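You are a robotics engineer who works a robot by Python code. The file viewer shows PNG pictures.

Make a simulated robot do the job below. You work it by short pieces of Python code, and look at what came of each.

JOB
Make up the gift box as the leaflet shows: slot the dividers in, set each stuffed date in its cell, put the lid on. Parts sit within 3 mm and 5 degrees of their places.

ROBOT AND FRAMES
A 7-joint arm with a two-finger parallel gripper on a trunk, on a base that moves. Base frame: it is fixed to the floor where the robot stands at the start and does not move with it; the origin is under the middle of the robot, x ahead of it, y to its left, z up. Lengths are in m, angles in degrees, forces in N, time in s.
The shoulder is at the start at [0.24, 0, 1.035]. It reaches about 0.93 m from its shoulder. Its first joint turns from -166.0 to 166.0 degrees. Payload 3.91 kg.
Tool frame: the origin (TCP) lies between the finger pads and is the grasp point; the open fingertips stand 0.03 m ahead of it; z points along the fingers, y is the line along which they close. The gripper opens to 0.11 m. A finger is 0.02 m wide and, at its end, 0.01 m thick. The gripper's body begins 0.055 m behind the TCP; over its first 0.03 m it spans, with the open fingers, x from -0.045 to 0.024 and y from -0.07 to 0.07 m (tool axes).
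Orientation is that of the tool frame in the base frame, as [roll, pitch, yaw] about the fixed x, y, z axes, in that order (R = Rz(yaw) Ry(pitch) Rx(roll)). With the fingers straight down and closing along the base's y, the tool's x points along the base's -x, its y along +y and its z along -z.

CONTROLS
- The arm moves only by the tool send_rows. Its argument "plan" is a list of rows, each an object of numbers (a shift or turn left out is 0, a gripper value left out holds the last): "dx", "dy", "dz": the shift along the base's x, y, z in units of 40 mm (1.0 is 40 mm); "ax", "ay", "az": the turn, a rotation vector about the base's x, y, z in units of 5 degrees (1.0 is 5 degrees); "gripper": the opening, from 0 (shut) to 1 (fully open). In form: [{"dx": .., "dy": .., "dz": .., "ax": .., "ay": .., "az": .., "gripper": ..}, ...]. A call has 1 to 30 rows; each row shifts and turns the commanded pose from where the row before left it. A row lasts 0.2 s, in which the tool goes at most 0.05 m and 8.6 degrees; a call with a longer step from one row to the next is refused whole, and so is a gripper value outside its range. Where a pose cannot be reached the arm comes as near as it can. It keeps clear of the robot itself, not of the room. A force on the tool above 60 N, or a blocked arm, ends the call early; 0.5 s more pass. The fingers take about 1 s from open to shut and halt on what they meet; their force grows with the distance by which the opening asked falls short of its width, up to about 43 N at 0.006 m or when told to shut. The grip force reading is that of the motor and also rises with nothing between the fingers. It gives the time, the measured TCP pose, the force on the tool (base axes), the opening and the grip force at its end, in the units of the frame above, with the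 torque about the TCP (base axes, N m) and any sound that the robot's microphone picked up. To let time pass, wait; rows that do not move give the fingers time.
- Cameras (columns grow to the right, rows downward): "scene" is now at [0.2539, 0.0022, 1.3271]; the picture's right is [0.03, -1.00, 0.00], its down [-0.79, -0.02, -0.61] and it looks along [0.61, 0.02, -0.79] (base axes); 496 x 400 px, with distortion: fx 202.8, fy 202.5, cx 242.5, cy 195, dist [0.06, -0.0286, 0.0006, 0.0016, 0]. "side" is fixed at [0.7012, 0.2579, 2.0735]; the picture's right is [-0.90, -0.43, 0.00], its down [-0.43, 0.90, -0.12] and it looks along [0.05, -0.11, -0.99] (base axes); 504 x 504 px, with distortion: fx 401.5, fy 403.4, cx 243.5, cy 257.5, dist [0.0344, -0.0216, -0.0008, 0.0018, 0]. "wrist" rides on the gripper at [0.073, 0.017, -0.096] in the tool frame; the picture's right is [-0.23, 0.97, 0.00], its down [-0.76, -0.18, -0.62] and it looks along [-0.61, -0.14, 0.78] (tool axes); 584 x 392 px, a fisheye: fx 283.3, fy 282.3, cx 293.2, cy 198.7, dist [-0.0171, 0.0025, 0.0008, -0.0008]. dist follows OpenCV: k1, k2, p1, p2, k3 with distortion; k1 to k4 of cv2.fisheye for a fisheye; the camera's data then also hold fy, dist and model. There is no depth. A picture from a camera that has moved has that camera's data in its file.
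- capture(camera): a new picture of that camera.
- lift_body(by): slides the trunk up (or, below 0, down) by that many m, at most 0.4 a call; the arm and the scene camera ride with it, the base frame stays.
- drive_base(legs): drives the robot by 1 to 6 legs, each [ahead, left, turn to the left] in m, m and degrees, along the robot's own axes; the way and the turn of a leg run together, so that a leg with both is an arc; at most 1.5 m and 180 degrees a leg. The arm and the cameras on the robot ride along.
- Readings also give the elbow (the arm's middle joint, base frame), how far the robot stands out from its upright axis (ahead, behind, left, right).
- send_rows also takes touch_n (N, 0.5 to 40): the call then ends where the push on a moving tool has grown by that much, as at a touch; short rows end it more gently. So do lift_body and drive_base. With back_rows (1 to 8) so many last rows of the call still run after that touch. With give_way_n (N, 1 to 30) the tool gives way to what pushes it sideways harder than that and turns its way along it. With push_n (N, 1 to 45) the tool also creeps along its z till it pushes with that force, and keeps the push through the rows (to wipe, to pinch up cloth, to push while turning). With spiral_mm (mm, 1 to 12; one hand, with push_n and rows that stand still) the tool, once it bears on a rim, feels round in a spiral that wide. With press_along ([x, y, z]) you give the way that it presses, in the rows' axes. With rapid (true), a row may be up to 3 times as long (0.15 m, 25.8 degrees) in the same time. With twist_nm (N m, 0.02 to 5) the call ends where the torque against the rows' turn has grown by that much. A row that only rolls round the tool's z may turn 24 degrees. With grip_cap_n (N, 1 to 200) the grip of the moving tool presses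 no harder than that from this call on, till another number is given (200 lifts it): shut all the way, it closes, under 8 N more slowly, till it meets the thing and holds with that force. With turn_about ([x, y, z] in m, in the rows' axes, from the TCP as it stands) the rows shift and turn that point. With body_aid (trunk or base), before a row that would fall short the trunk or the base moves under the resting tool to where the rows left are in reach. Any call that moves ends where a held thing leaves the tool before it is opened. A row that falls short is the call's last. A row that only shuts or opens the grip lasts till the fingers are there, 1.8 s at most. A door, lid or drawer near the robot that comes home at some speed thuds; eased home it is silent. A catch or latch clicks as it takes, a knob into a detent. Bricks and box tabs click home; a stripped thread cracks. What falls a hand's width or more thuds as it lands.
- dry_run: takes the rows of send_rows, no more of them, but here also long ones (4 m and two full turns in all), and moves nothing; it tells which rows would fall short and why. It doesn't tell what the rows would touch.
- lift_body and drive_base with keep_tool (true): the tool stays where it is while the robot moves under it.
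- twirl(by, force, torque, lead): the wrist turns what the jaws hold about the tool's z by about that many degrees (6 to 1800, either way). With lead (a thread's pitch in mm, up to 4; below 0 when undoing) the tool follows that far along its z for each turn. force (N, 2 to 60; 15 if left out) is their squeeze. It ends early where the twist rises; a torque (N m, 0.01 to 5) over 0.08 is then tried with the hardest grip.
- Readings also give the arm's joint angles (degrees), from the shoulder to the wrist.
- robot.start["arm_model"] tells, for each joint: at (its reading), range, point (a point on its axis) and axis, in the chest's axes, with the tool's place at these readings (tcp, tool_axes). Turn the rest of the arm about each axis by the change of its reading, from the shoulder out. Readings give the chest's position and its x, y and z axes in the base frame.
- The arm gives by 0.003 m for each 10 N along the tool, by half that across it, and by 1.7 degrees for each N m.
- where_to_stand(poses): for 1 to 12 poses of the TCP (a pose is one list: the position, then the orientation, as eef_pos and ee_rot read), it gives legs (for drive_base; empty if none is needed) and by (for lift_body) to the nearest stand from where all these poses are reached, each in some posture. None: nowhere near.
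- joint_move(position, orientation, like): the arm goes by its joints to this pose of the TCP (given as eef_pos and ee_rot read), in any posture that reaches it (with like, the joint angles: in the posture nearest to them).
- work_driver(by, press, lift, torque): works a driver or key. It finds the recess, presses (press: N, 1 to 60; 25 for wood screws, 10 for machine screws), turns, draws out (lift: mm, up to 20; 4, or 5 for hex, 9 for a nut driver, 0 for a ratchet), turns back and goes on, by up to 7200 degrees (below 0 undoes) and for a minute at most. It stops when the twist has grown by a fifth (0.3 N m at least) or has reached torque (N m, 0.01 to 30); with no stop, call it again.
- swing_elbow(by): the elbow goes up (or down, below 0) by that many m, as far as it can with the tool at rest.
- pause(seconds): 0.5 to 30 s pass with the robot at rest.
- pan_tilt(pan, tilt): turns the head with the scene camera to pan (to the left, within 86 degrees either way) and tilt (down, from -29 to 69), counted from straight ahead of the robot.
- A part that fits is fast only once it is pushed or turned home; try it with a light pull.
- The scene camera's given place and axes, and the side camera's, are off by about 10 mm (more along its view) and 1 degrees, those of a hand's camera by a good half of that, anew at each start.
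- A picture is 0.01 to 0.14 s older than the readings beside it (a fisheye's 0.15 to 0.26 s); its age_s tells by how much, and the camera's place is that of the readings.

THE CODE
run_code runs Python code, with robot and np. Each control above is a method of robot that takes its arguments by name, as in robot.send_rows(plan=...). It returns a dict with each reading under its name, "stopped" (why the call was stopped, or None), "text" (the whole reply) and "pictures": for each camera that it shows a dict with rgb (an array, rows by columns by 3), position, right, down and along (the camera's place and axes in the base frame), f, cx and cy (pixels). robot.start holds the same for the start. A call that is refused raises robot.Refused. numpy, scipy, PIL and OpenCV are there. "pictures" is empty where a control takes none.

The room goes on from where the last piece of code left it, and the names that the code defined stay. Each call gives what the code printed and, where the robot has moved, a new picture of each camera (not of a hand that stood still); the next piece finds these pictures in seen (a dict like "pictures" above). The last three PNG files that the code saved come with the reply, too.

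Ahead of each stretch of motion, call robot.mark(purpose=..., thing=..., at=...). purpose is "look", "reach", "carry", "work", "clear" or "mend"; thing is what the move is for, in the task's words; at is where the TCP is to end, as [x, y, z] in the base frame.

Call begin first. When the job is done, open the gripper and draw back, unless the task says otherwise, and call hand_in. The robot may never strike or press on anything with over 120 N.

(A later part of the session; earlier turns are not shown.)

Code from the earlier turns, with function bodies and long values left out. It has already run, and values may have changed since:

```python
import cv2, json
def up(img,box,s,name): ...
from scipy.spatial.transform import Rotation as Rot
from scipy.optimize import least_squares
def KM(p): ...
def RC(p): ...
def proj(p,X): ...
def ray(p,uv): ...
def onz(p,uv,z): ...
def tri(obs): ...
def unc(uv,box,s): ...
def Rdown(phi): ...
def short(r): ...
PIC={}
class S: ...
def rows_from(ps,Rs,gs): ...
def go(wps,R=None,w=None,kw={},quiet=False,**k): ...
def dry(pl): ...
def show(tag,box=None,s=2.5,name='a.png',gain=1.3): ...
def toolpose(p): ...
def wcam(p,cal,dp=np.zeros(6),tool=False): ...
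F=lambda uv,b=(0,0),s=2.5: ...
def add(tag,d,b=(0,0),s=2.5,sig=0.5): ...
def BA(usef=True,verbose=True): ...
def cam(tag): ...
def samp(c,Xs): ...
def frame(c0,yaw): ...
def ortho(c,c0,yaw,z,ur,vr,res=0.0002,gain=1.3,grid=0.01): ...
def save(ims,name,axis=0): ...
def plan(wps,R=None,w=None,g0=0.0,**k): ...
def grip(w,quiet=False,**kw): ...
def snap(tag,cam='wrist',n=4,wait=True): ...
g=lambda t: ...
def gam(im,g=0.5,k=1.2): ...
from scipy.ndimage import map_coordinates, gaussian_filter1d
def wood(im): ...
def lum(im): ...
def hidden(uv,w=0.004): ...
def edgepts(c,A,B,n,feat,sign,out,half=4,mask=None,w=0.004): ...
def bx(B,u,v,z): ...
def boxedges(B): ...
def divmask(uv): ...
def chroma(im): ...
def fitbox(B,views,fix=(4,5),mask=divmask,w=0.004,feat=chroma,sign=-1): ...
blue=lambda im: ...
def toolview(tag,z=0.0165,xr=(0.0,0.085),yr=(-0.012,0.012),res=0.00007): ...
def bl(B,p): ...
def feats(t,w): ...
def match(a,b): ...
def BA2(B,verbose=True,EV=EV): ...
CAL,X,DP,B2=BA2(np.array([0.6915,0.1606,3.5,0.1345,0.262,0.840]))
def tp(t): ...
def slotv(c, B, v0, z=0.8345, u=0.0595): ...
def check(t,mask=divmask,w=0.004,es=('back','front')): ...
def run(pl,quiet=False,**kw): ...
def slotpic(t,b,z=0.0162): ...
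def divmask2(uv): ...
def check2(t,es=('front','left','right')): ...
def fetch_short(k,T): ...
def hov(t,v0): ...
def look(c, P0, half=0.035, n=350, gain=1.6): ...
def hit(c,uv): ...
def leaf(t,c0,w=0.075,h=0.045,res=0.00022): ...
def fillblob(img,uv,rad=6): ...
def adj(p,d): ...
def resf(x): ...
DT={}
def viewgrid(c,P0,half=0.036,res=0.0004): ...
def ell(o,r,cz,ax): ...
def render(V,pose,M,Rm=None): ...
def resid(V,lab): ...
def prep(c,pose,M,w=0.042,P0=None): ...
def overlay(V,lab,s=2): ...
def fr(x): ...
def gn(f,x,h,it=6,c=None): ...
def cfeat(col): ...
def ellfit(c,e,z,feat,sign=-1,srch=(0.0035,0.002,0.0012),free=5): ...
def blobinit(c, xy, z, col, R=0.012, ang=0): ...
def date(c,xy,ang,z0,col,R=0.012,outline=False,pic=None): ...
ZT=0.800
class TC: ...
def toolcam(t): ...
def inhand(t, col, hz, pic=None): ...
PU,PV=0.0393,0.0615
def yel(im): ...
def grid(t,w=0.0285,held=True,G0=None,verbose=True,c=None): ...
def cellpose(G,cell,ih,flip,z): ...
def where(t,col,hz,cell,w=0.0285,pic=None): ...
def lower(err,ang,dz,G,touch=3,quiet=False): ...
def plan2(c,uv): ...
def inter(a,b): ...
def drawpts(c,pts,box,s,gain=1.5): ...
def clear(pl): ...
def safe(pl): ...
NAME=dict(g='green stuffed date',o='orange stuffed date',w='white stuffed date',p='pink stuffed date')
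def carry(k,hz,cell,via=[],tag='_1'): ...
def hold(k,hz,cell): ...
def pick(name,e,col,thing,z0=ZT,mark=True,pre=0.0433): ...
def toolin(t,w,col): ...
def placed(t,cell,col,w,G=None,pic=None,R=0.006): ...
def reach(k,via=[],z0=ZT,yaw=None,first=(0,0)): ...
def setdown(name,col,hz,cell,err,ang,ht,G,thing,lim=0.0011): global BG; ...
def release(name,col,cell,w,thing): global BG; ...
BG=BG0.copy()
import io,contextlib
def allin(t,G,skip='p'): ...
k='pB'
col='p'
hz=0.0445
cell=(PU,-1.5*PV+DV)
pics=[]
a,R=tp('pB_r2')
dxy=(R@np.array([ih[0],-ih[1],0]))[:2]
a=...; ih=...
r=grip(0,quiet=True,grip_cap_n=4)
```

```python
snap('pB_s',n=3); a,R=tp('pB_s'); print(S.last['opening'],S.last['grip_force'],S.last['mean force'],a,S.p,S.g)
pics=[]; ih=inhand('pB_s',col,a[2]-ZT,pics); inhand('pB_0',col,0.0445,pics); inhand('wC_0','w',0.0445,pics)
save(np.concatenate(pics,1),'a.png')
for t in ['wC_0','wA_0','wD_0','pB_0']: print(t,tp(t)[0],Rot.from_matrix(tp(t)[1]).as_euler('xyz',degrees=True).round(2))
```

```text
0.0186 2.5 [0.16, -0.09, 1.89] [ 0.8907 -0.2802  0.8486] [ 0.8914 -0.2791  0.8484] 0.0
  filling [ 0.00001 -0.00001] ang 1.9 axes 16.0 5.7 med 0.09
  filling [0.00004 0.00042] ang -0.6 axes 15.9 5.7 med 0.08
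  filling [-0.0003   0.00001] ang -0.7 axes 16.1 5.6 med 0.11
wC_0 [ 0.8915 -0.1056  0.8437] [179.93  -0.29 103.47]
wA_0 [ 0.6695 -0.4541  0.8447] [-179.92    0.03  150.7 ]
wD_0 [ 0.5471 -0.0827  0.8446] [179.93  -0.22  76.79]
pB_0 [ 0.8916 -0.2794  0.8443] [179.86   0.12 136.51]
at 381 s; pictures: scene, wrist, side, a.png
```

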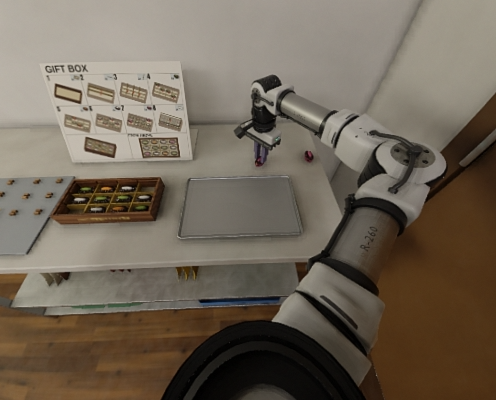

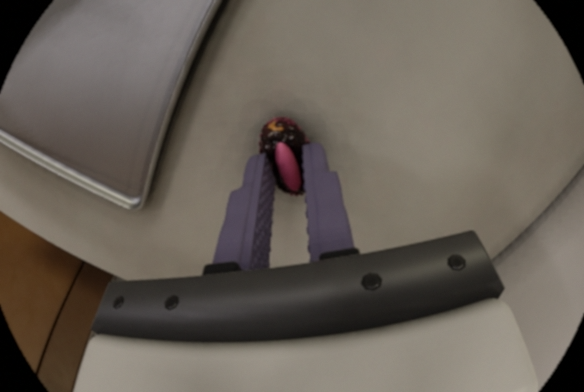

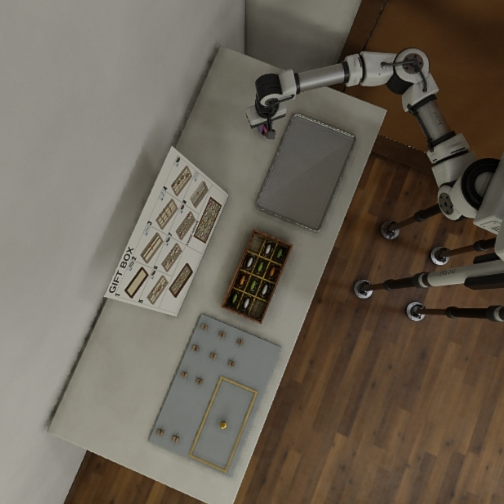

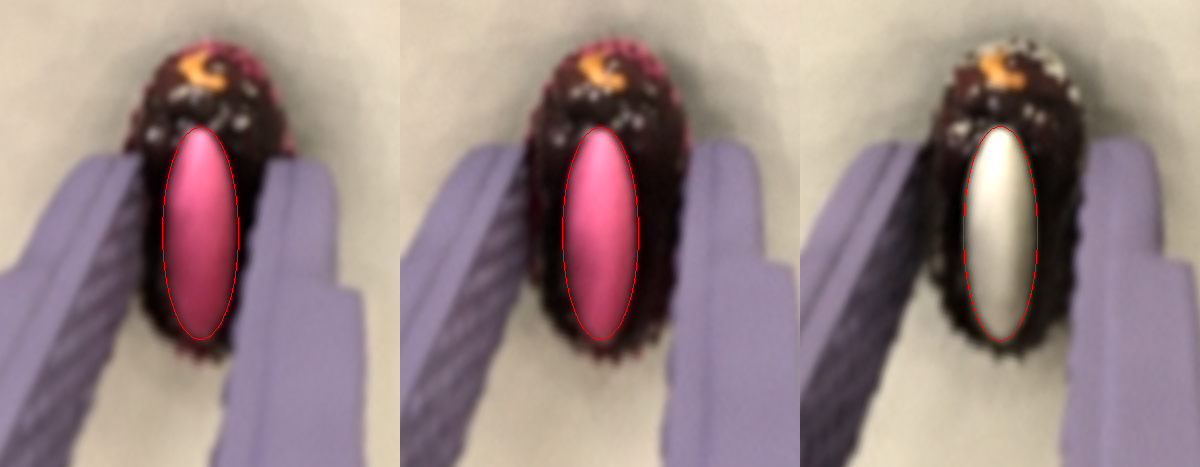

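```python
robot.mark(purpose='mend',thing=NAME[col],at=[S.p[0],S.p[1],0.8435])
r=grip(0.0251,quiet=True); print(r['opening'])
r=go([np.r_[S.p[:2]-[0.0002,0.0003],0.8432]],Rot.from_euler('z',1.9,degrees=True)*S.R,n=4,rot=(0,0.5),quiet=True)
for i in range(3):
    snap('pB_0',n=2); a,_=tp('pB_0'); fz=S.last['mean force'][2]; print('  z',a[2].round(4),'cmd',S.p[2].round(4),S.last['mean force'],S.last['opening']); ih=inhand('pB_0',col,0.0445)
    if fz>2.8: break
    r=go([S.p-[0,0,0.0008]],n=1,quiet=True)
r=grip(0,quiet=True,grip_cap_n=4); print('  grip: opening',r['opening'],'force',r['grip_force'],r['force']); assert 0.0207<r['opening']<0.0228
r=robot.pause(seconds=1.0); print(r['opening'],r['grip_force'],r['mean force'])
hold(k,hz,cell)
res_=carry(k,hz,cell,via=[[0.79,-0.10]],tag='_3')
```

```text
0.0258
  z 0.8445 cmd 0.8432 [0.74, -0.29, 2.98] 0.0258
  filling [ 0.00026 -0.00052] ang 0.4 axes 16.0 5.7 med 0.09
  grip: opening 0.022 force 4.4 [-0.4, -0.1, 4.3]
0.0222 4.7 [-0.26, -0.12, 3.99]
  filling [ 0.00057 -0.00003] ang 0.1 axes 15.9 5.7 med 0.09
  filling [ 0.00053 -0.00003] ang 0.1 axes 16.0 5.7 med 0.08
  hold 0.0223 0.0222 5.4 creep mm -0.04
  filling [ 0.00053 -0.00003] ang 0.1 axes 16.0 5.7 med 0.08
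  path 17 rows; every row is in reach ; clear of leaflet, wall (np.float64(0.108), np.float64(0.198))
  opening 0.0222
  grid [0.70142 0.16181 3.45425 0.82683] n 55 45 med 0.10
  filling [0.00065 0.00014] ang 0.1 axes 15.9 5.6 med 0.09
  date off its place: du -1.66 dv 0.08 ang 0.3; tips over dividers 20.9
at 392 s; pictures: scene, wrist, side
```

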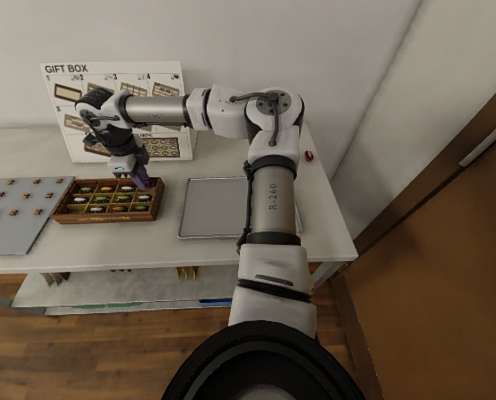

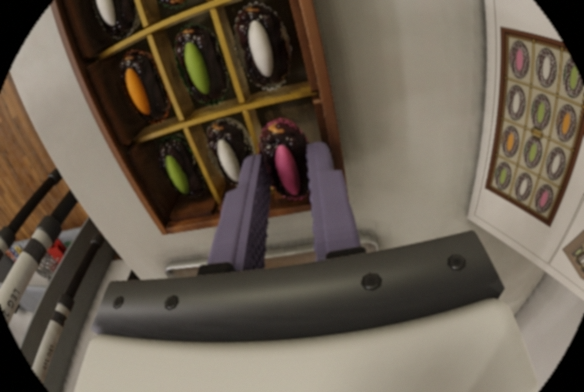

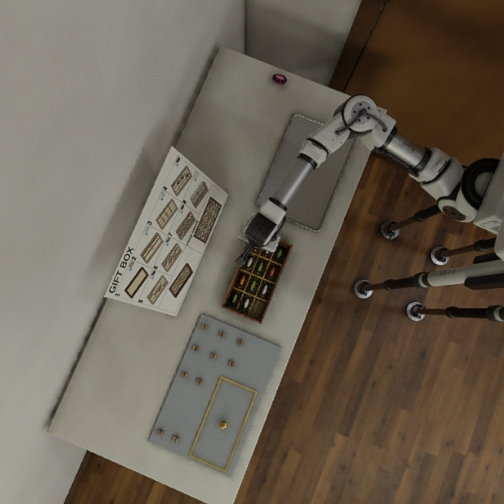

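```python
BG0=BG.copy()
ok=setdown(k,col,hz,cell,*res_,NAME[col]); print(BG)
if ok: o_=allin(k+'_6',BG,skip='')
```

```text
lowered: None [0.0, -0.1, -1.5]
  grid [0.70072 0.16134 3.46118 0.82484] n 58 45 med 0.10
  filling [0.00065 0.00013] ang 0.1 axes 15.9 5.6 med 0.09
  date off its place: du 1.00 dv -0.44 ang -0.2; tips over dividers 16.5
  mean force [0.4, -0.04, -0.21]
  grid [0.70142 0.16071 3.41236 0.8251 ] n 58 45 med 0.10
  filling [0.00062 0.00012] ang 0.2 axes 15.9 5.6 med 0.08
  date off its place: du -0.03 dv -0.54 ang -0.2; tips over dividers 15.4
  mean force [-0.12, 0.07, 0.05]
  opened 0.0261 [-0.2, -0.2, 0.2]
  grid [0.7017  0.16067 3.50474 0.82515] n 57 45 med 0.10
  filling [0.74569 0.07114] ang 93.0 axes 15.9 5.6 med 0.09
  placed p (39,-91): du -0.87 dv -1.00 ang -0.5
[0.7017 0.1607 3.5047 0.8252]
g (1, 1.5) du -0.4 dv -6.0 ang 15.0  axes 15.3 5.3
o (1, 0.5) du -0.4 dv -6.0 ang 15.0  axes 15.3 5.3
w (1, -0.5) du -1.0 dv 0.0 ang -1.4  axes 15.9 5.5
p (1, -1.5) du -0.9 dv 0.2 ang -0.5  axes 15.9 5.6
w (0, 1.5) du -0.4 dv -6.0 ang 15.0  axes 15.3 5.3
g (0, 0.5) du 3.3 dv -3.2 ang 15.0  axes 15.3 5.3
g (0, -0.5) du 2.2 dv 0.0 ang -0.6  axes 15.9 5.7
w (0, -1.5) du 0.5 dv 1.2 ang -1.4  axes 15.4 5.7
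p (-1, 1.5) du -0.4 dv -6.0 ang 15.0  axes 15.3 5.3
w (-1, 0.5) du 0.4 dv -6.7 ang 13.4  axes 11.0 4.8
o (-1, -0.5) du 0.8 dv 0.1 ang -0.3  axes 15.9 6.2
g (-1, -1.5) du 1.2 dv -0.4 ang -2.1  axes 15.9 6.5
at 396 s; pictures: scene, wrist, side, a.png
```

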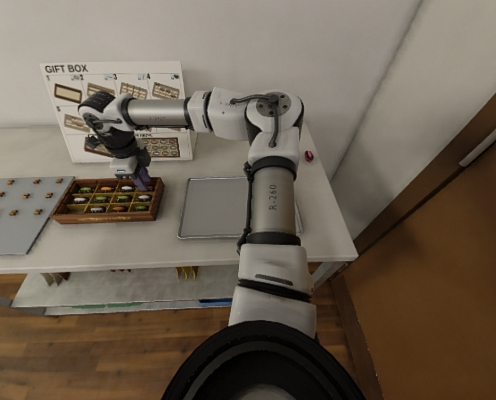

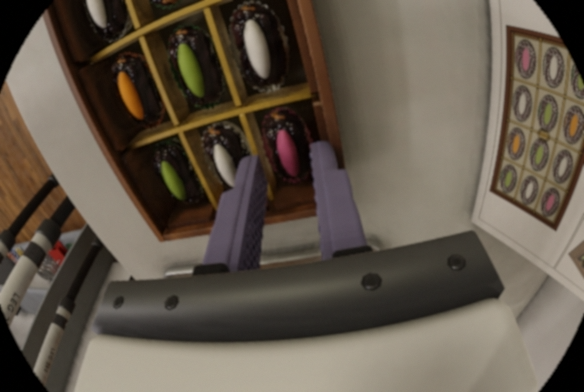

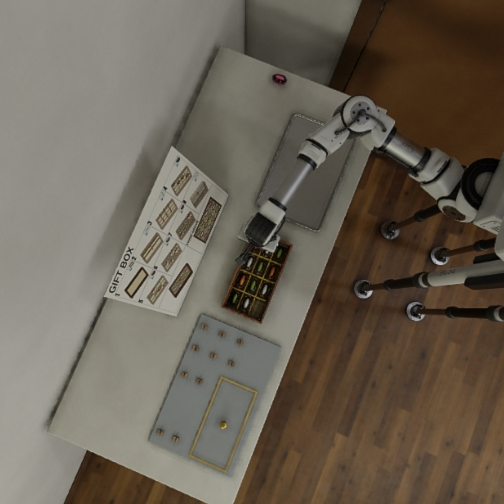

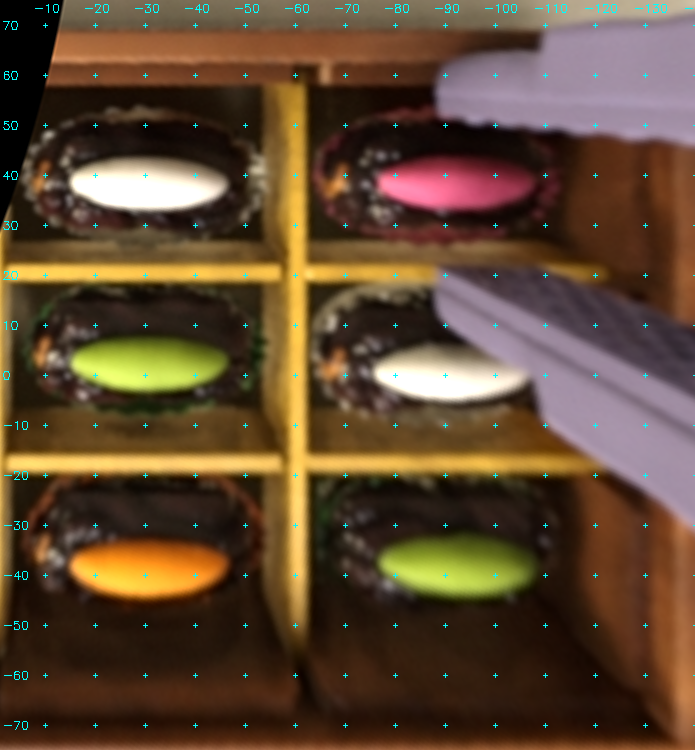

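```python
DT['pA']=np.array([0.9197,-0.457,5.0])
S.g=S.g
e=reach('pA',via=[[0.79,-0.10]]); print(e)
```

```text
path 18 rows; every row is in reach ; clear of leaflet, wall (np.float64(0.103), np.float64(0.152))
  filling [ 0.92026 -0.45561] ang 5.3 axes 16.0 5.6 med 0.10
  at [ 0.9203 -0.458   0.865 ] [ 0.9197 -0.457   0.867 ] 0.0261 [49.4, 100.7, -102.0, 62.2, -75.0, 84.8, 5.9]
[ 0.9203 -0.4556  5.257   0.016   0.0056]
at 400 s; pictures: scene, wrist, side, b.png
```

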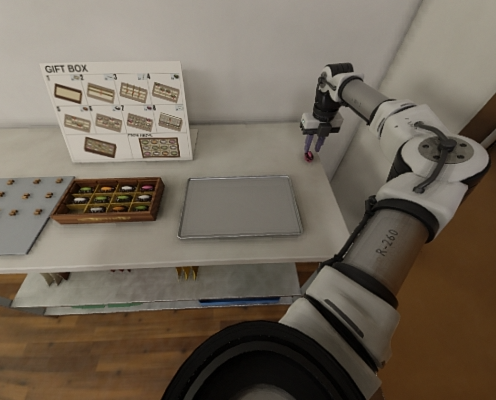

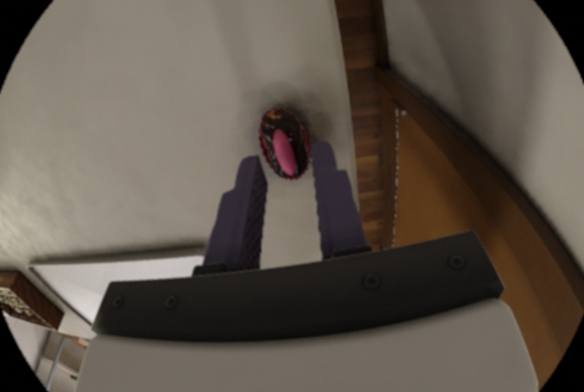

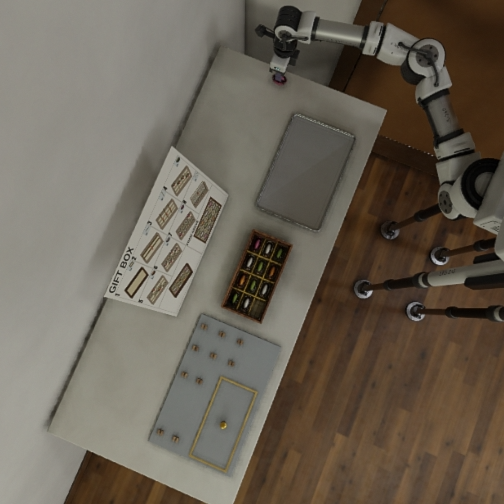

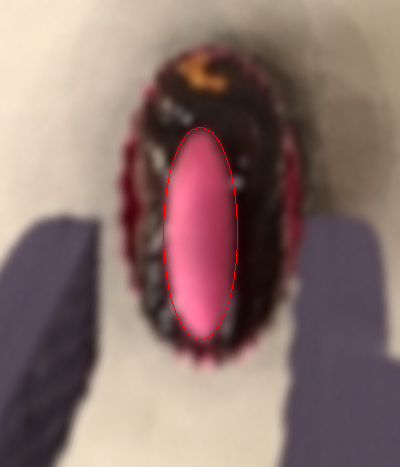

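```python
k='pA'; col='p'
def pick2(name,e,col,thing,z0=ZT,pre=0.0430):
    a,_=tp(name+'_h'); G=np.r_[e[:2]+0.8*(S.p-a)[:2],z0+pre]
    Rn=Rdown(e[2]); dz=S.p[2]-G[2]; n=max(2,int(round((dz-0.004)/0.005)))
    zs=list(np.linspace(S.p[2],G[2]+0.004,n+1)[1:])+list(G[2]+np.array([0.0022,0.001,0]))
    fr=np.clip((np.arange(len(zs))+1)/2,0,1); rv=(Rn*S.R.inv()).as_rotvec()
    r=run((np.array([np.r_[S.p[:2]+(G-S.p)[:2]*f,zz] for f,zz in zip(fr,zs)]),[Rot.from_rotvec(rv*f)*S.R for f in fr],[S.g]*len(zs)),quiet=True,touch_n=9)
    for i in range(4):
        snap(name+'_0',n=2); a,_=tp(name+'_0'); fz=S.last['mean force'][2]; print('  ',(r['stopped'] or 'ran')[:20],'z',a[2].round(4),'cmd',S.p[2].round(4),S.last['mean force'],S.last['opening']); ih=inhand(name+'_0',col,0.0445)
        if fz>2.5 or r['stopped']: break
        r=go([S.p-[0,0,0.0009]],n=1,quiet=True)
    assert fz>1.0 or r['stopped']
    r=grip(0,quiet=True,grip_cap_n=4); print('  grip: opening',r['opening'],'force',r['grip_force'],r['force']); assert 0.0207<r['opening']<0.0228
    if r['grip_force']>6: r=robot.pause(seconds=1.0); print('  ',r['opening'],r['grip_force'])
    return 0.0445
hz=pick2(k,e,col,NAME[col]); cell=(-PU,1.5*PV+0.0010); hold(k,hz,cell)
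ih=inhand(k+'_3',col,hz); T,phi=cellpose(BG,(cell[0]+0.0006,cell[1]),ih,1,0.879)
M=bx(BG,-0.017,-0.032,0.893)
r=run(safe(plan([np.r_[S.p[:2],0.902],[0.75,-0.02,0.902],M],Rdown(phi),v=0.03,rad=0.018,rot=(0.1,0.88),wmax=7)),quiet=True); assert not r['stopped'],r['stopped']
snap('ov2',n=8); print(S.last['opening']); G=grid('ov2',S.last['opening']); o_=allin('ov2',G,skip='')
save(ortho(cam('ov2'),G[:2],G[2],G[3]+0.002,(-0.075,0.075),(-0.135,0.075),0.00018,gain=1.8),'a.png')
```

```text
ran z 0.8441 cmd 0.843 [-0.95, 0.07, 3.48] 0.0261
  filling [ 0.00019 -0.00061] ang 0.5 axes 16.0 5.5 med 0.09
  grip: opening 0.0222 force 5.4 [0.1, 0.4, 6.1]
  filling [0.0002  0.00016] ang 0.1 axes 16.0 5.5 med 0.06
  filling [0.00026 0.00012] ang 0.1 axes 16.0 5.5 med 0.08
  hold 0.0223 0.0223 5.9 creep mm 0.06
  filling [0.00026 0.00012] ang 0.1 axes 16.0 5.5 med 0.08
  path 25 rows; every row is in reach ; clear of leaflet, wall (np.float64(0.108), np.float64(0.151))
0.0223
  grid [0.70197 0.161   3.44525 0.8243 ] n 49 39 med 0.09
g (1, 1.5) du -0.4 dv -6.0 ang 0.0  axes 15.3 5.3
o (1, 0.5) du -1.6 dv -1.6 ang 1.6  axes 15.6 5.8
w (1, -0.5) du -1.4 dv -0.1 ang -0.8  axes 16.2 5.8
p (1, -1.5) du -1.2 dv -0.2 ang 1.1  axes 16.6 5.8
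w (0, 1.5) du -0.4 dv -6.0 ang 0.0  axes 15.3 5.3
g (0, 0.5) du 0.8 dv 1.2 ang 0.0  axes 16.1 5.7
g (0, -0.5) du 2.1 dv -0.3 ang 1.2  axes 16.2 5.7
w (0, -1.5) du 7.8 dv -1.6 ang 11.3  axes 15.6 6.0
p (-1, 1.5) du -0.4 dv -6.0 ang 0.0  axes 15.3 5.3
w (-1, 0.5) du 1.0 dv -1.7 ang 0.4  axes 16.0 5.7
o (-1, -0.5) du -1.0 dv 2.8 ang -7.5  axes 13.4 4.3
g (-1, -1.5) du 0.9 dv -0.6 ang -1.3  axes 16.8 6.1
at 412 s; pictures: scene, wrist, side, a.png
```

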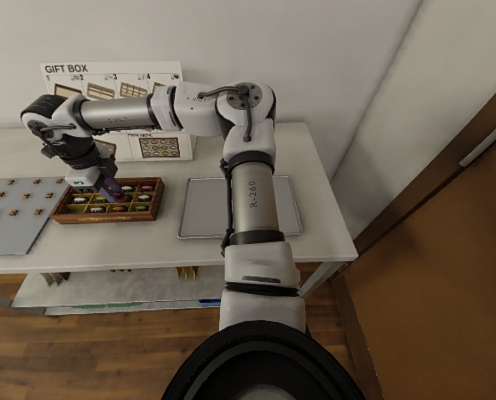

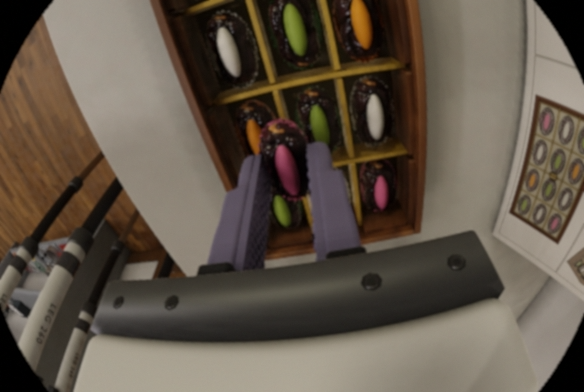

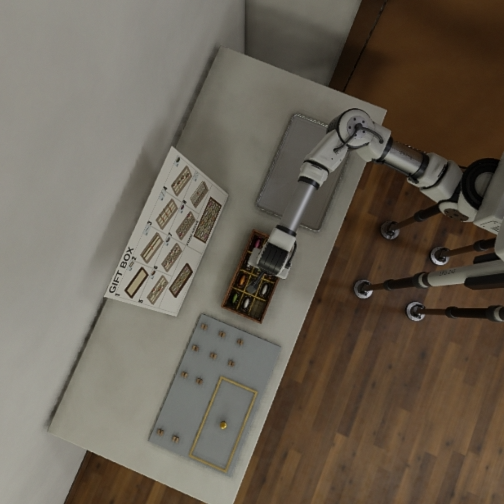

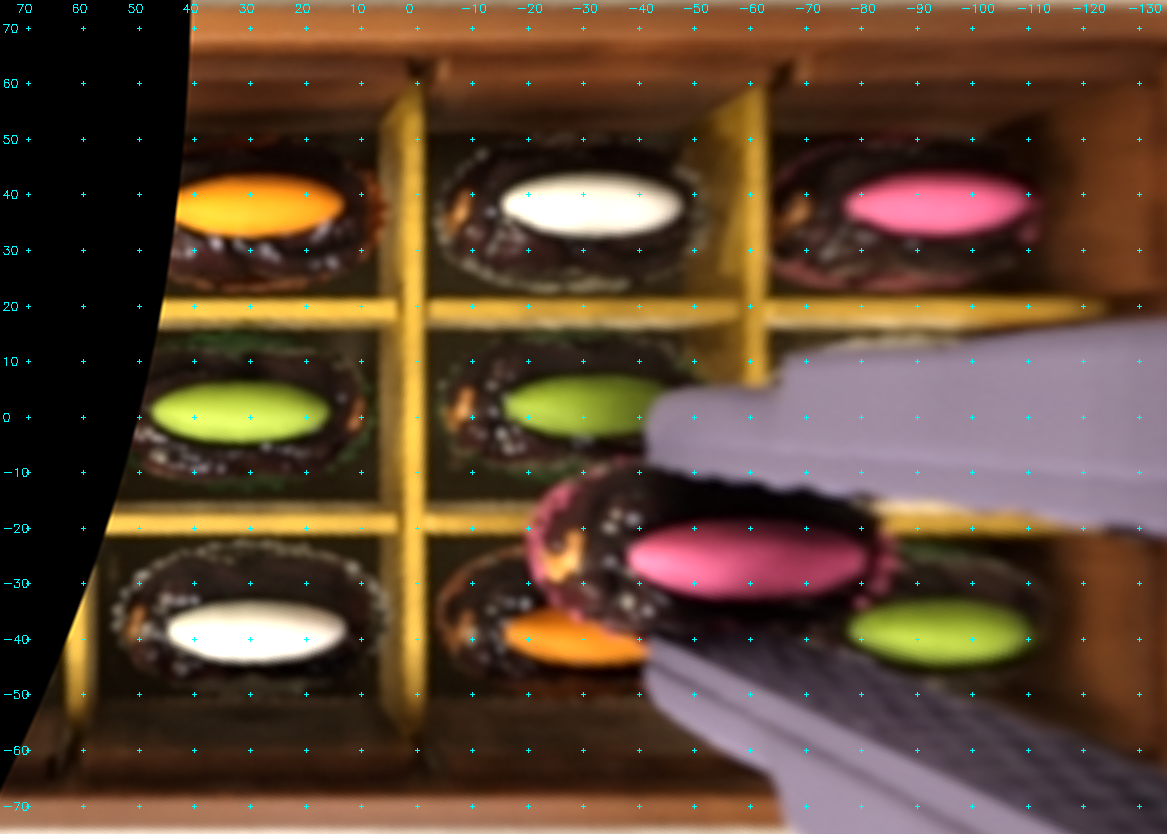

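```python
BG=G.copy(); ih=inhand('ov2',col,hz); T,phi=cellpose(BG,(cell[0]+0.0006,cell[1]),ih,1,0.879)
r=run(safe(plan([np.r_[T[:2],0.893],T],Rdown(phi),v=0.03,rad=0.012)),quiet=True); assert not r['stopped'],r['stopped']
snap(k+'_4',n=4); print(S.last['opening']); res_=where(k+'_4',col,hz,cell,w=S.last['opening'])
Bf=fitbox([BG[0],BG[1],BG[2],0.1341,0.262,0.842],[(k+'_4',list(boxedges(np.array([*BG[:3],0.1341,0.262,0.842])).keys()))],fix=(3,4))
```

```text
filling [0.00048 0.00015] ang -0.2 axes 16.0 5.6 med 0.09
  path 7 rows; every row is in reach ; clear of leaflet, wall (np.float64(0.177), np.float64(0.39))
0.0223
  grid [0.7026  0.15924 3.54882 0.82454] n 42 25 med 0.08
  filling [0.00053 0.00016] ang -0.3 axes 15.9 5.6 med 0.10
  date off its place: du 1.41 dv 1.85 ang -0.1; tips over dividers 23.9
n 50 rms 0.56 med 0.1 [0.70237 0.16247 3.69639 0.1341  0.262   0.84214]
at 414 s; pictures: scene, wrist, side
```

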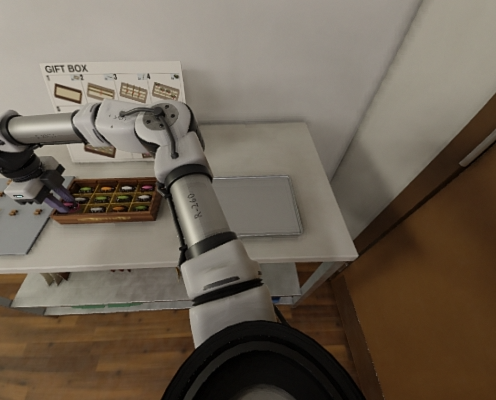

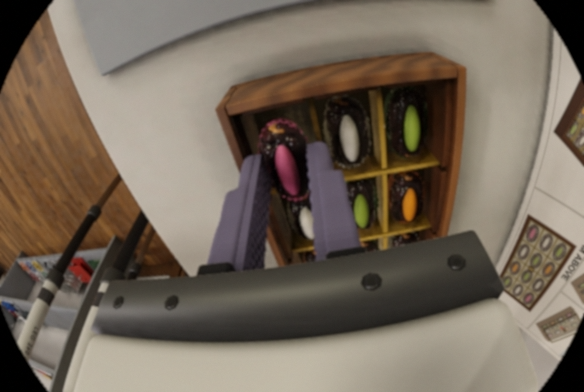

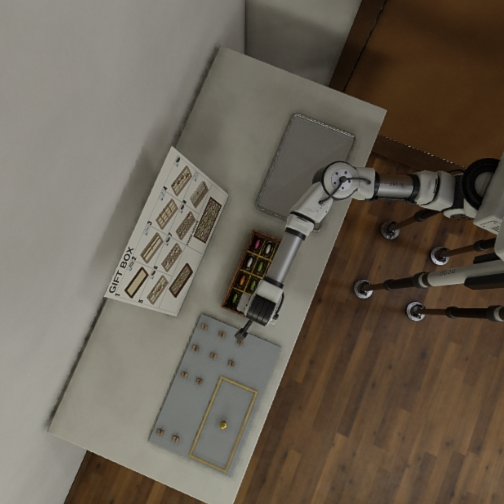

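```python
G=res_[3]; c=cam(k+'_4'); print(bl(G,c['position']))
save(ortho(c,G[:2],G[2],G[3]+0.0175,(-0.075,0.075),(0.04,0.15),0.00016,gain=1.6,grid=0.005),'a.png')
save(ortho(c,G[:2],G[2],G[3],(-0.075,0.075),(-0.02,0.14),0.00018,gain=1.9),'b.png')
o_=allin(k+'_4',G)
```

```text
[-0.0177  0.1714  0.9767]
g (1, 1.5) du -1.2 dv -0.2 ang 1.3  axes 16.2 6.0
o (1, 0.5) du -1.7 dv -0.1 ang 2.9  axes 16.4 6.0
w (1, -0.5) du 0.7 dv 4.3 ang -14.5  axes 15.7 6.1
w (0, 1.5) du -1.4 dv -0.2 ang 0.9  axes 16.2 5.7
g (0, 0.5) du 0.6 dv 2.1 ang 0.6  axes 16.6 6.0
g (0, -0.5) du 6.6 dv -2.7 ang -7.0  axes 13.8 5.8
w (0, -1.5) du -0.1 dv 1.3 ang -17.4  axes 16.5 4.0
w (-1, 0.5) du -0.2 dv 0.7 ang -4.6  axes 15.9 4.9
o (-1, -0.5) du 3.6 dv 4.5 ang -17.3  axes 17.2 4.2
g (-1, -1.5) du 2.6 dv -4.5 ang 8.6  axes 17.8 5.3
at 414 s; pictures: a.png, b.png
```

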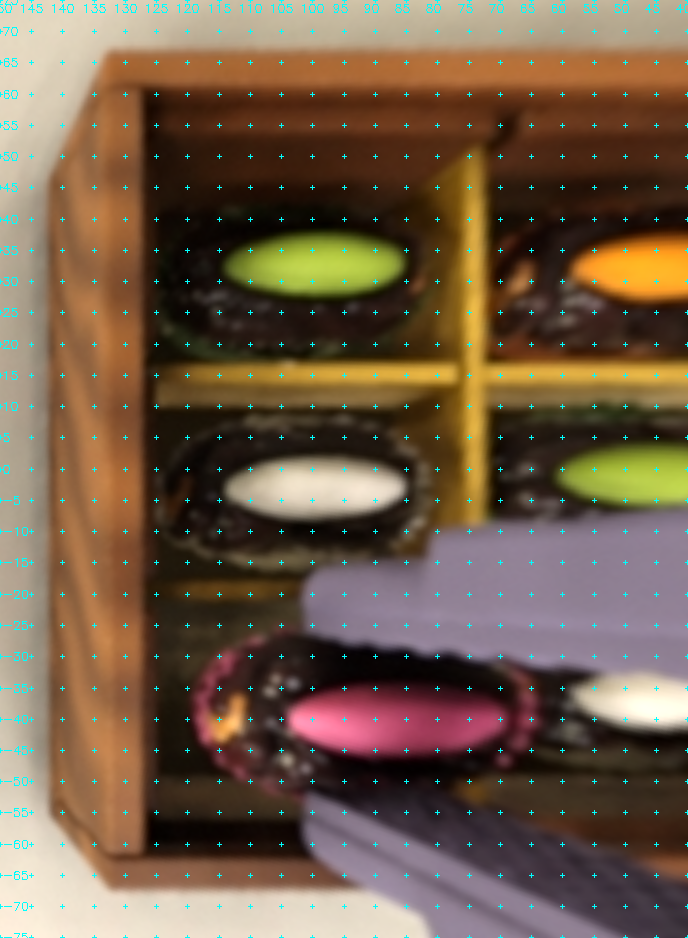

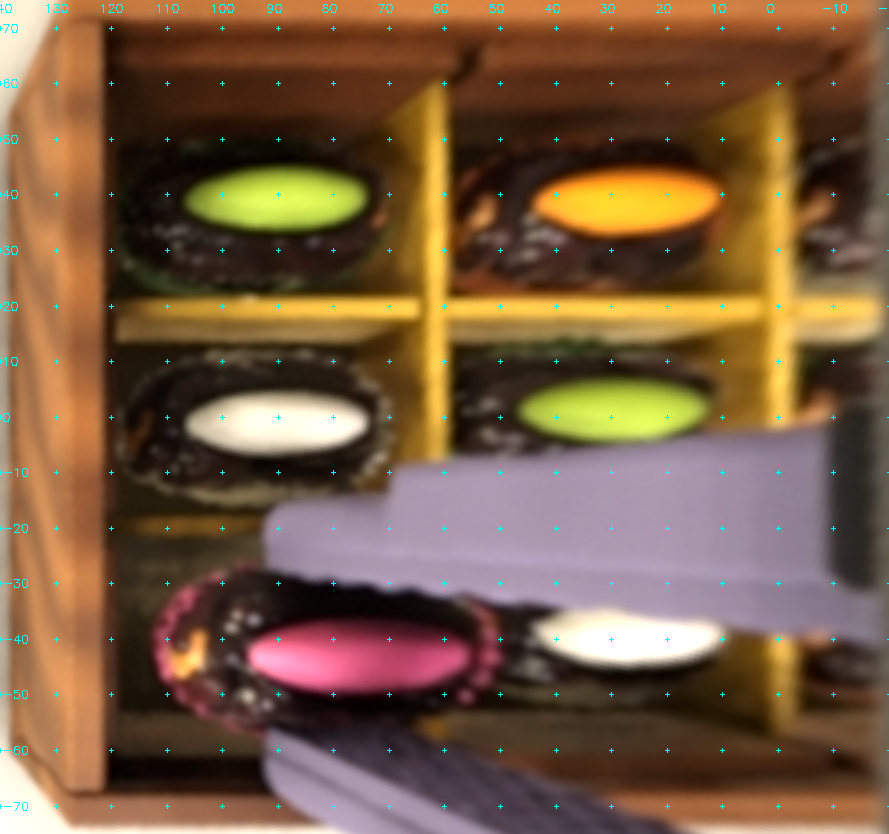

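```python
from scipy.sparse import lil_matrix
def quiet(f,*a,**k):
    with contextlib.redirect_stdout(io.StringIO()): return f(*a,**k)
GP=dict(Wi=0.1225,Li=0.250,Wo=0.1341,Lo=0.262,u1=-PU/2,u2=PU/2,v1=-PV,v2=0.0,v3=PV,zl=0.8245,zs=0.8245,t=0.003,dil=0.0,dilc=0.0,fa=0.016,fb=0.0056,fc=0.003,fz=0.8270,fd=0.0)
GK=list(GP); ZR=0.842
def boxcam(t,G):
    c=dict(cam(t)); o,eu,ev=frame(G[:2],G[2]); M=np.array([eu,ev,[0,0,1]])
    c['position']=M@(c['position']-o)
    for k_ in('right','down','along'): c[k_]=M@c[k_]
    return c
def mv(c,x):
    q=dict(c); R=Rot.from_rotvec(x[3:6]).as_matrix(); q['position']=c['position']+x[:3]
    for k_ in('right','down','along'): q[k_]=R@c[k_]
    return q
# edges: (axis of the normal, key, factor, side factor of t, z key, outward sign = toward the dark side, kind, places along)
EDG=[]
for s in(-1,1):
    EDG+=[(0,'Wi',s*.5,0,None,-s,'ri',np.arange(-0.12,0.1201,0.005)),(1,'Li',s*.5,0,None,-s,'ri',np.arange(-0.055,0.0551,0.004)),
          (0,'Wo',s*.5,0,None,s,'ro',np.arange(-0.125,0.1251,0.005)),(1,'Lo',s*.5,0,None,s,'ro',np.arange(-0.06,0.0601,0.004))]
    for k_ in('u1','u2'): EDG.append((0,k_,1,s*.5,'zl',s,'d',np.array([v for v in np.arange(-0.114,0.1141,0.004) if min(abs(v-j*PV) for j in(-1,0,1))>0.008])))
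    for k_ in('v1','v2','v3'): EDG.append((1,k_,1,s*.5,'zs',s,'d',np.array([u for u in np.arange(-0.051,0.0511,0.003) if abs(abs(u)-PU/2)>0.006])))
def epts(E,gp,al):
    X=np.zeros((len(al),3)); X[:,E[0]]=gp[E[1]]*E[2]+gp['t']*E[3]; X[:,1-E[0]]=al; X[:,2]=ZR if E[4] is None else gp[E[4]]; return X
def vis(V,c,X,inside=True):
    px=proj(c,X); ok=~hidden(px,V['w'])
    if V['held']:
        th=np.linspace(0,6.28,30); hull=cv2.convexHull(proj(wcam(PIC[V['t']],CAL,tool=True),np.concatenate([np.c_[0.027*np.cos(th),0.016*np.sin(th),np.full(30,z)] for z in(0.022,0.028,0.036)])).astype(np.float32))
        ok&=np.array([cv2.pointPolygonTest(hull,(float(a),float(b)),True)<-4 for a,b in px])
    if inside:
        q=X+(c['position']-X)*((ZR-X[:,2])/(c['position'][2]-X[:,2]))[:,None]; ok&=(np.abs(q[:,0])<0.059)&(np.abs(q[:,1])<0.1225)
    return ok
def measure(V,c,gp,hs):
    out=[]; rgb=np.asarray(c['rgb'],np.float32)
    for ie,E in enumerate(EDG):
        X=epts(E,gp,E[7]); ax=E[0]; slope=(X[:,ax]-c['position'][ax])/(c['position'][2]-X[:,2])
        ok=vis(V,c,X,E[6]=='d')&(np.abs(slope)<0.95)&(np.linalg.norm(X-c['position'],axis=1)<0.25)
        if E[6]=='ro': ok&=slope*E[5]>0.02
        if ok.sum()<2: continue
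        X=X[ok]; px=proj(c,X); tg=proj(c,X+np.eye(3)[1-ax]*1e-4)-px; tg/=np.linalg.norm(tg,axis=1)[:,None]; nn=np.c_[-tg[:,1],tg[:,0]]
        nn*=np.sign((nn*(proj(c,X+np.eye(3)[ax]*1e-4*E[5])-px)).sum(1))[:,None]
        s=np.arange(-6,6.01,0.1); f=0
        for kk in(-2,-1,0,1,2):
            Q=(px[:,None]+nn[:,None]*s[None,:,None]+kk*tg[:,None]).astype(np.float32); im=cv2.remap(rgb,Q[...,0],Q[...,1],cv2.INTER_CUBIC)
            f=f+(chroma(im) if E[6]=='ro' else im[...,0]+0.3*im[...,1]-0.5*im[...,2])/5
        g=-gaussian_filter1d(f,5,order=1,axis=1)*10; g[:,np.abs(s)>hs]=-1; j=g.argmax(1); pk=g.max(1); good=(np.abs(s[j])<hs-0.15)&(pk>3.5)
        if good.sum(): out.append((ie,E[7][ok][good],(px+nn*s[j][:,None])[good],nn[good],slope[ok][good]*E[5]))
    return out
def eres(c,gp,ms):
    if not ms: return np.zeros(0)
    X=np.concatenate([epts(EDG[m[0]],gp,m[1]) for m in ms]); q=np.concatenate([m[2] for m in ms]); nn=np.concatenate([m[3] for m in ms])
    dl=np.concatenate([np.full(len(m[1]),gp['dilc'] if EDG[m[0]][6]=='ro' else gp['dil']) for m in ms])
    return ((q-proj(c,X))*nn).sum(1)-dl
def mkview(t,G0=None):
    w=PIC[t]['read']['opening']; held=t.endswith(('_4','_5','_5b')) or t in('ov2',)
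    G=quiet(grid,t,w,held=held,G0=G0); return dict(t=t,w=w,held=held,c0=boxcam(t,G),x=np.zeros(6),G=G)
TAGS=['wC_4','wC_6','wA_4','wA_6','wD_4','wD_6','ov1','nd1','nd5','nd8','pB_4','pB_6','ov2','pA_4']
VW={t:mkview(t) for t in TAGS}
def viewfit(V,gp,hss=(4,2.5,1.8)):
    for hs in hss:
        V['ms']=measure(V,mv(V['c0'],V['x']),gp,hs)
        so=least_squares(lambda x:np.r_[eres(mv(V['c0'],x),gp,V['ms']),x[:3]/0.004*0.4,x[3:]/0.004*0.4],V['x'],loss='cauchy',f_scale=0.4,x_scale=1e-3); V['x']=so.x
    print(V['t'],len(so.fun),'med %.2f'%np.median(np.abs(so.fun)),np.round(V['x']*1e3,1))
for V in VW.values(): viewfit(V,GP)
```

```text
wC_4 295 med 0.31 [-0.3 -0.1 -0.2  1.4 -2.8 -1. ]
wC_6 283 med 0.30 [ -1.5   0.   -0.7   0.7 -10.8   0.6]
wA_4 133 med 0.21 [ 0.1  0.4 -0.5 -2.1  1.7  0.4]
wA_6 137 med 0.20 [-0.1 -1.3 -0.8  1.3  0.8 -1. ]
wD_4 249 med 0.40 [ 0.1  0.1 -1.2 -4.7  2.  -1.2]
wD_6 238 med 0.48 [ 0.5 -0.2 -0.6 -1.7  5.3 -0.8]
ov1 158 med 0.28 [ 3.  -1.7 -1.6  7.1 19.  -7.4]
nd1 243 med 0.43 [-0.2 -0.1 -0.9 -2.7 -0.1 -1.6]
nd5 360 med 0.52 [ 1.8  1.3 -0.2 -3.1  7.9 -0.4]
nd8 306 med 0.32 [ 0.7  0.2 -0.1  2.7  1.6  2.3]
pB_4 230 med 0.38 [ 5.1 -1.7 -5.1  7.2 35.2 -7.2]
pB_6 201 med 0.38 [ 0.4 -0.8 -3.6  0.6  9.8 -1.2]
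ov2 252 med 0.30 [ 0.  -0.5  0.2  3.9  0.2 -1.2]
pA_4 156 med 0.21 [ -3.1  -1.1  -0.7   4.8 -19.5   3. ]
at 414 s; pictures: none, as the robot has not moved
```

```python
BK=['Wi','Li','Wo','Lo','u1','u2','v1','v2','v3','zl','zs','t','dil','dilc']
PRI=dict(Wi=.002,Li=.003,Wo=.002,Lo=.003,u1=.002,u2=.002,v1=.002,v2=.002,v3=.002,zl=.003,zs=.003,t=.0005,dil=1,dilc=1)
GP0=dict(GP); CR=np.zeros(3)
def camof(V,x,cr):
    c=V['c0']; M=np.array([c['right'],c['down'],c['along']]).T; return mv(c,np.r_[x[:3],x[3:]+M@cr])
def ba(VW,GP,hs,wp=2.0):
    global CR
    Vs=list(VW.values())
    for V in Vs: V['ms']=measure(V,camof(V,V['x'],CR),GP,hs)
    n=len(BK)
    def rs(p):
        gp=dict(GP); gp.update(zip(BK,p[:n])); cr=p[n:n+3]; out=[]
        for i,V in enumerate(Vs):
            x=p[n+3+6*i:n+9+6*i]; e_=eres(camof(V,x,cr),gp,V['ms']); out+=[np.sign(e_)*0.3*np.sqrt(np.log1p((e_/0.3)**2)),x[:2]/0.006*0.5,[(x[2]+V['G'][3]*0)/0.0015*0.5*wp],x[3:]/0.003*0.5*wp]
        out+=[[(gp[k_]-GP0[k_])/PRI[k_]*0.5 for k_ in BK],cr/0.003*wp*.5]
        return np.concatenate(out)
    p0=np.r_[[GP[k_] for k_ in BK],CR,np.concatenate([V['x'] for V in Vs])]
    so=least_squares(rs,p0,x_scale=np.r_[[1e-3]*12,0.3,0.3,[1e-3]*(3+6*len(Vs))],max_nfev=25); p=so.x
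    GP.update(zip(BK,p[:n])); CR=p[n:n+3]
    for i,V in enumerate(Vs): V['x']=p[n+3+6*i:n+9+6*i]
    print('cost %.1f'%so.cost,{k_:round(GP[k_]*(1 if k_.startswith('dil') else 1e3),2) for k_ in BK},CR*1e3)
for V in VW.values(): V['x']=np.zeros(6)
for hs in(4.5,3,2): ba(VW,GP,hs)
for V in VW.values():
    c=camof(V,V['x'],CR); s_=''
    for m in V['ms']:
        E=EDG[m[0]]; e_=eres(c,GP,[m])
        if len(e_)>3: s_+=' %s%s:%.1f'%(E[1],'+' if (E[3] or E[2])>0 else '-',np.median(e_))
    print(V['t'],np.round(V['x']*1e3,1),'med %.2f'%np.median(np.abs(eres(c,GP,V['ms']))),s_)
```

```text
cost 70.1 {'Wi': np.float64(123.78), 'Li': np.float64(249.77), 'Wo': np.float64(135.62), 'Lo': np.float64(262.74), 'u1': np.float64(-19.39), 'u2': np.float64(19.32), 'v1': np.float64(-61.42), 'v2': np.float64(0.14), 'v3': np.float64(60.84), 'zl': np.float64(826.1), 'zs': np.float64(826.98), 't': np.float64(2.98), 'dil': np.float64(0.47), 'dilc': np.float64(-1.23)} [ 1.9886 -0.249   1.0182]
cost 53.4 {'Wi': np.float64(123.75), 'Li': np.float64(249.65), 'Wo': np.float64(135.57), 'Lo': np.float64(262.49), 'u1': np.float64(-19.39), 'u2': np.float64(19.32), 'v1': np.float64(-61.32), 'v2': np.float64(0.18), 'v3': np.float64(60.82), 'zl': np.float64(826.12), 'zs': np.float64(827.12), 't': np.float64(2.98), 'dil': np.float64(0.46), 'dilc': np.float64(-1.18)} [ 2.0188 -0.2669  0.9839]
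cost 50.5 {'Wi': np.float64(123.77), 'Li': np.float64(249.63), 'Wo': np.float64(135.54), 'Lo': np.float64(262.36), 'u1': np.float64(-19.39), 'u2': np.float64(19.32), 'v1': np.float64(-61.27), 'v2': np.float64(0.21), 'v3': np.float64(60.84), 'zl': np.float64(826.12), 'zs': np.float64(827.16), 't': np.float64(2.98), 'dil': np.float64(0.46), 'dilc': np.float64(-1.16)} [ 1.9756 -0.279   0.9487]
wC_4 [ 0.1 -1.8 -0.   0.4 -0.1 -0.2] med 0.14  Wi-:-0.3 Wo-:-0.2 u1-:0.0 u2-:-0.1 v2-:0.1 v3-:0.0 Wi+:0.5 Wo+:0.2 u1+:0.1 u2+:-0.1 v2+:0.0 v3+:0.0
wC_6 [-0.1 -1.6 -0.1 -0.1 -0.9  0.6] med 0.14  Wi-:-0.7 Wo-:-0.1 u1-:-0.0 u2-:-0.1 v2-:0.0 v3-:0.0 Wi+:0.3 Wo+:0.1 u1+:0.1 u2+:-0.1 v2+:-0.0 v3+:0.0
wA_4 [-0.1 -2.6  0.2 -0.2  0.7  0.8] med 0.18  Wi-:-0.1 Wo-:-0.2 u1-:-0.5 v3-:0.0 Wi+:0.4 Li+:-0.0 Wo+:0.2 u1+:-0.2 u2+:-0.0 v3+:0.1
wA_6 [-0.2 -3.6 -0.2  0.4  0.6  0.3] med 0.17  Wi-:-0.3 Wo-:-0.3 u1-:-0.3 u2-:-0.0 v3-:0.1 Wi+:0.2 Li+:-0.0 Wo+:0.2 u1+:-0.2 u2+:-0.0 v3+:0.0
wD_4 [-0.3 -1.  -0.3  0.3  0.2 -0.8] med 0.13  Wi-:-0.1 Li-:-0.0 Wo-:-0.1 Lo-:0.1 u1-:-0.1 u2-:0.1 v1-:0.0 v2-:-0.2 Wi+:0.1 Wo+:0.1 u1+:-0.0 u2+:0.1 v1+:0.0 v2+:-0.0
wD_6 [-0.4 -1.   0.4  0.8 -0.4 -0.5] med 0.13  Wi-:-0.3 Li-:-0.0 Wo-:-0.2 u1-:-0.1 u2-:0.0 v1-:0.0 v2-:-0.1 Wi+:-0.0 Wo+:-0.0 u1+:-0.1 u2+:0.2 v1+:0.0 v2+:-0.1
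ov1 [-0.5  0.1 -0.4  0.2 -0.  -1.1] med 0.12  Wi-:0.0 Li-:0.6 Wo-:-0.0 Lo-:-0.0 u1-:-0.0 u2-:0.1 v1-:0.1 Wi+:0.1 Wo+:0.4 u1+:-0.2 u2+:0.2 v1+:-0.3
nd1 [-0.4 -1.  -0.2  0.7 -0.6 -0.4] med 0.13  Wi-:-0.3 Li-:-0.0 Wo-:-0.2 Lo-:-0.1 u1-:-0.1 u2-:0.0 v1-:0.1 v2-:-0.1 Wi+:0.0 Wo+:-0.0 u1+:-0.1 u2+:0.2 v1+:-0.1 v2+:0.0
nd5 [ 1.1  1.6  0.4 -0.7 -0.2  1. ] med 0.06  Wi-:0.0 Li-:-0.1 Lo-:-0.0 u1-:-0.1 u2-:0.0 v1-:0.4 v2-:-0.1 v3-:0.0 u1+:0.0 u2+:0.0 v1+:0.0 v2+:0.1 v3+:0.0
nd8 [ 0.9  1.5  0.8 -0.3 -1.5  1.2] med 0.06  Wi-:0.0 Li-:-0.1 Lo-:0.0 u1-:-0.0 u2-:0.0 v1-:0.2 v2-:-0.1 v3-:0.0 u1+:-0.1 u2+:0.0 v1+:0.1 v2+:0.1
pB_4 [ 0.2 -0.3 -0.2  0.8 -0.3 -0.4] med 0.13  Wi-:-0.1 Li-:0.1 Wo-:-0.1 Lo-:0.1 u1-:0.0 u2-:-0.1 v1-:-0.1 v2-:0.0 Wi+:0.2 Wo+:0.4 u1+:-0.1 u2+:-0.1 v1+:0.1 v2+:-0.0
pB_6 [-0.8 -0.8 -0.3  0.1 -0.6 -0.3] med 0.07  Li-:0.0 Lo-:0.0 u1-:0.0 u2-:-0.1 v1-:0.0 v2-:-0.1 Wi+:0.0 Wo+:0.4 u1+:-0.0 u2+:-0.2 v1+:0.0 v2+:-0.1
ov2 [-0.1 -0.8  0.4 -0.1 -0.1 -1.2] med 0.14  Wi-:-0.1 Wo-:-0.2 u1-:0.0 u2-:-0.1 v1-:-0.1 v2-:0.1 v3-:-0.2 Wi+:0.2 Wo+:0.1 u1+:-0.2 u2+:-0.1 v1+:0.2 v2+:0.0
pA_4 [ 0.1 -3.  -0.2  0.2 -0.2  0.2] med 0.15  Wi-:-0.4 Wo-:-0.0 u1-:-0.4 u2-:-0.2 v3-:0.0 Wi+:0.6 Li+:0.0 Wo+:0.1 u1+:-0.3 u2+:-0.1 v3+:0.0
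at 414 s; pictures: none, as the robot has not moved
```

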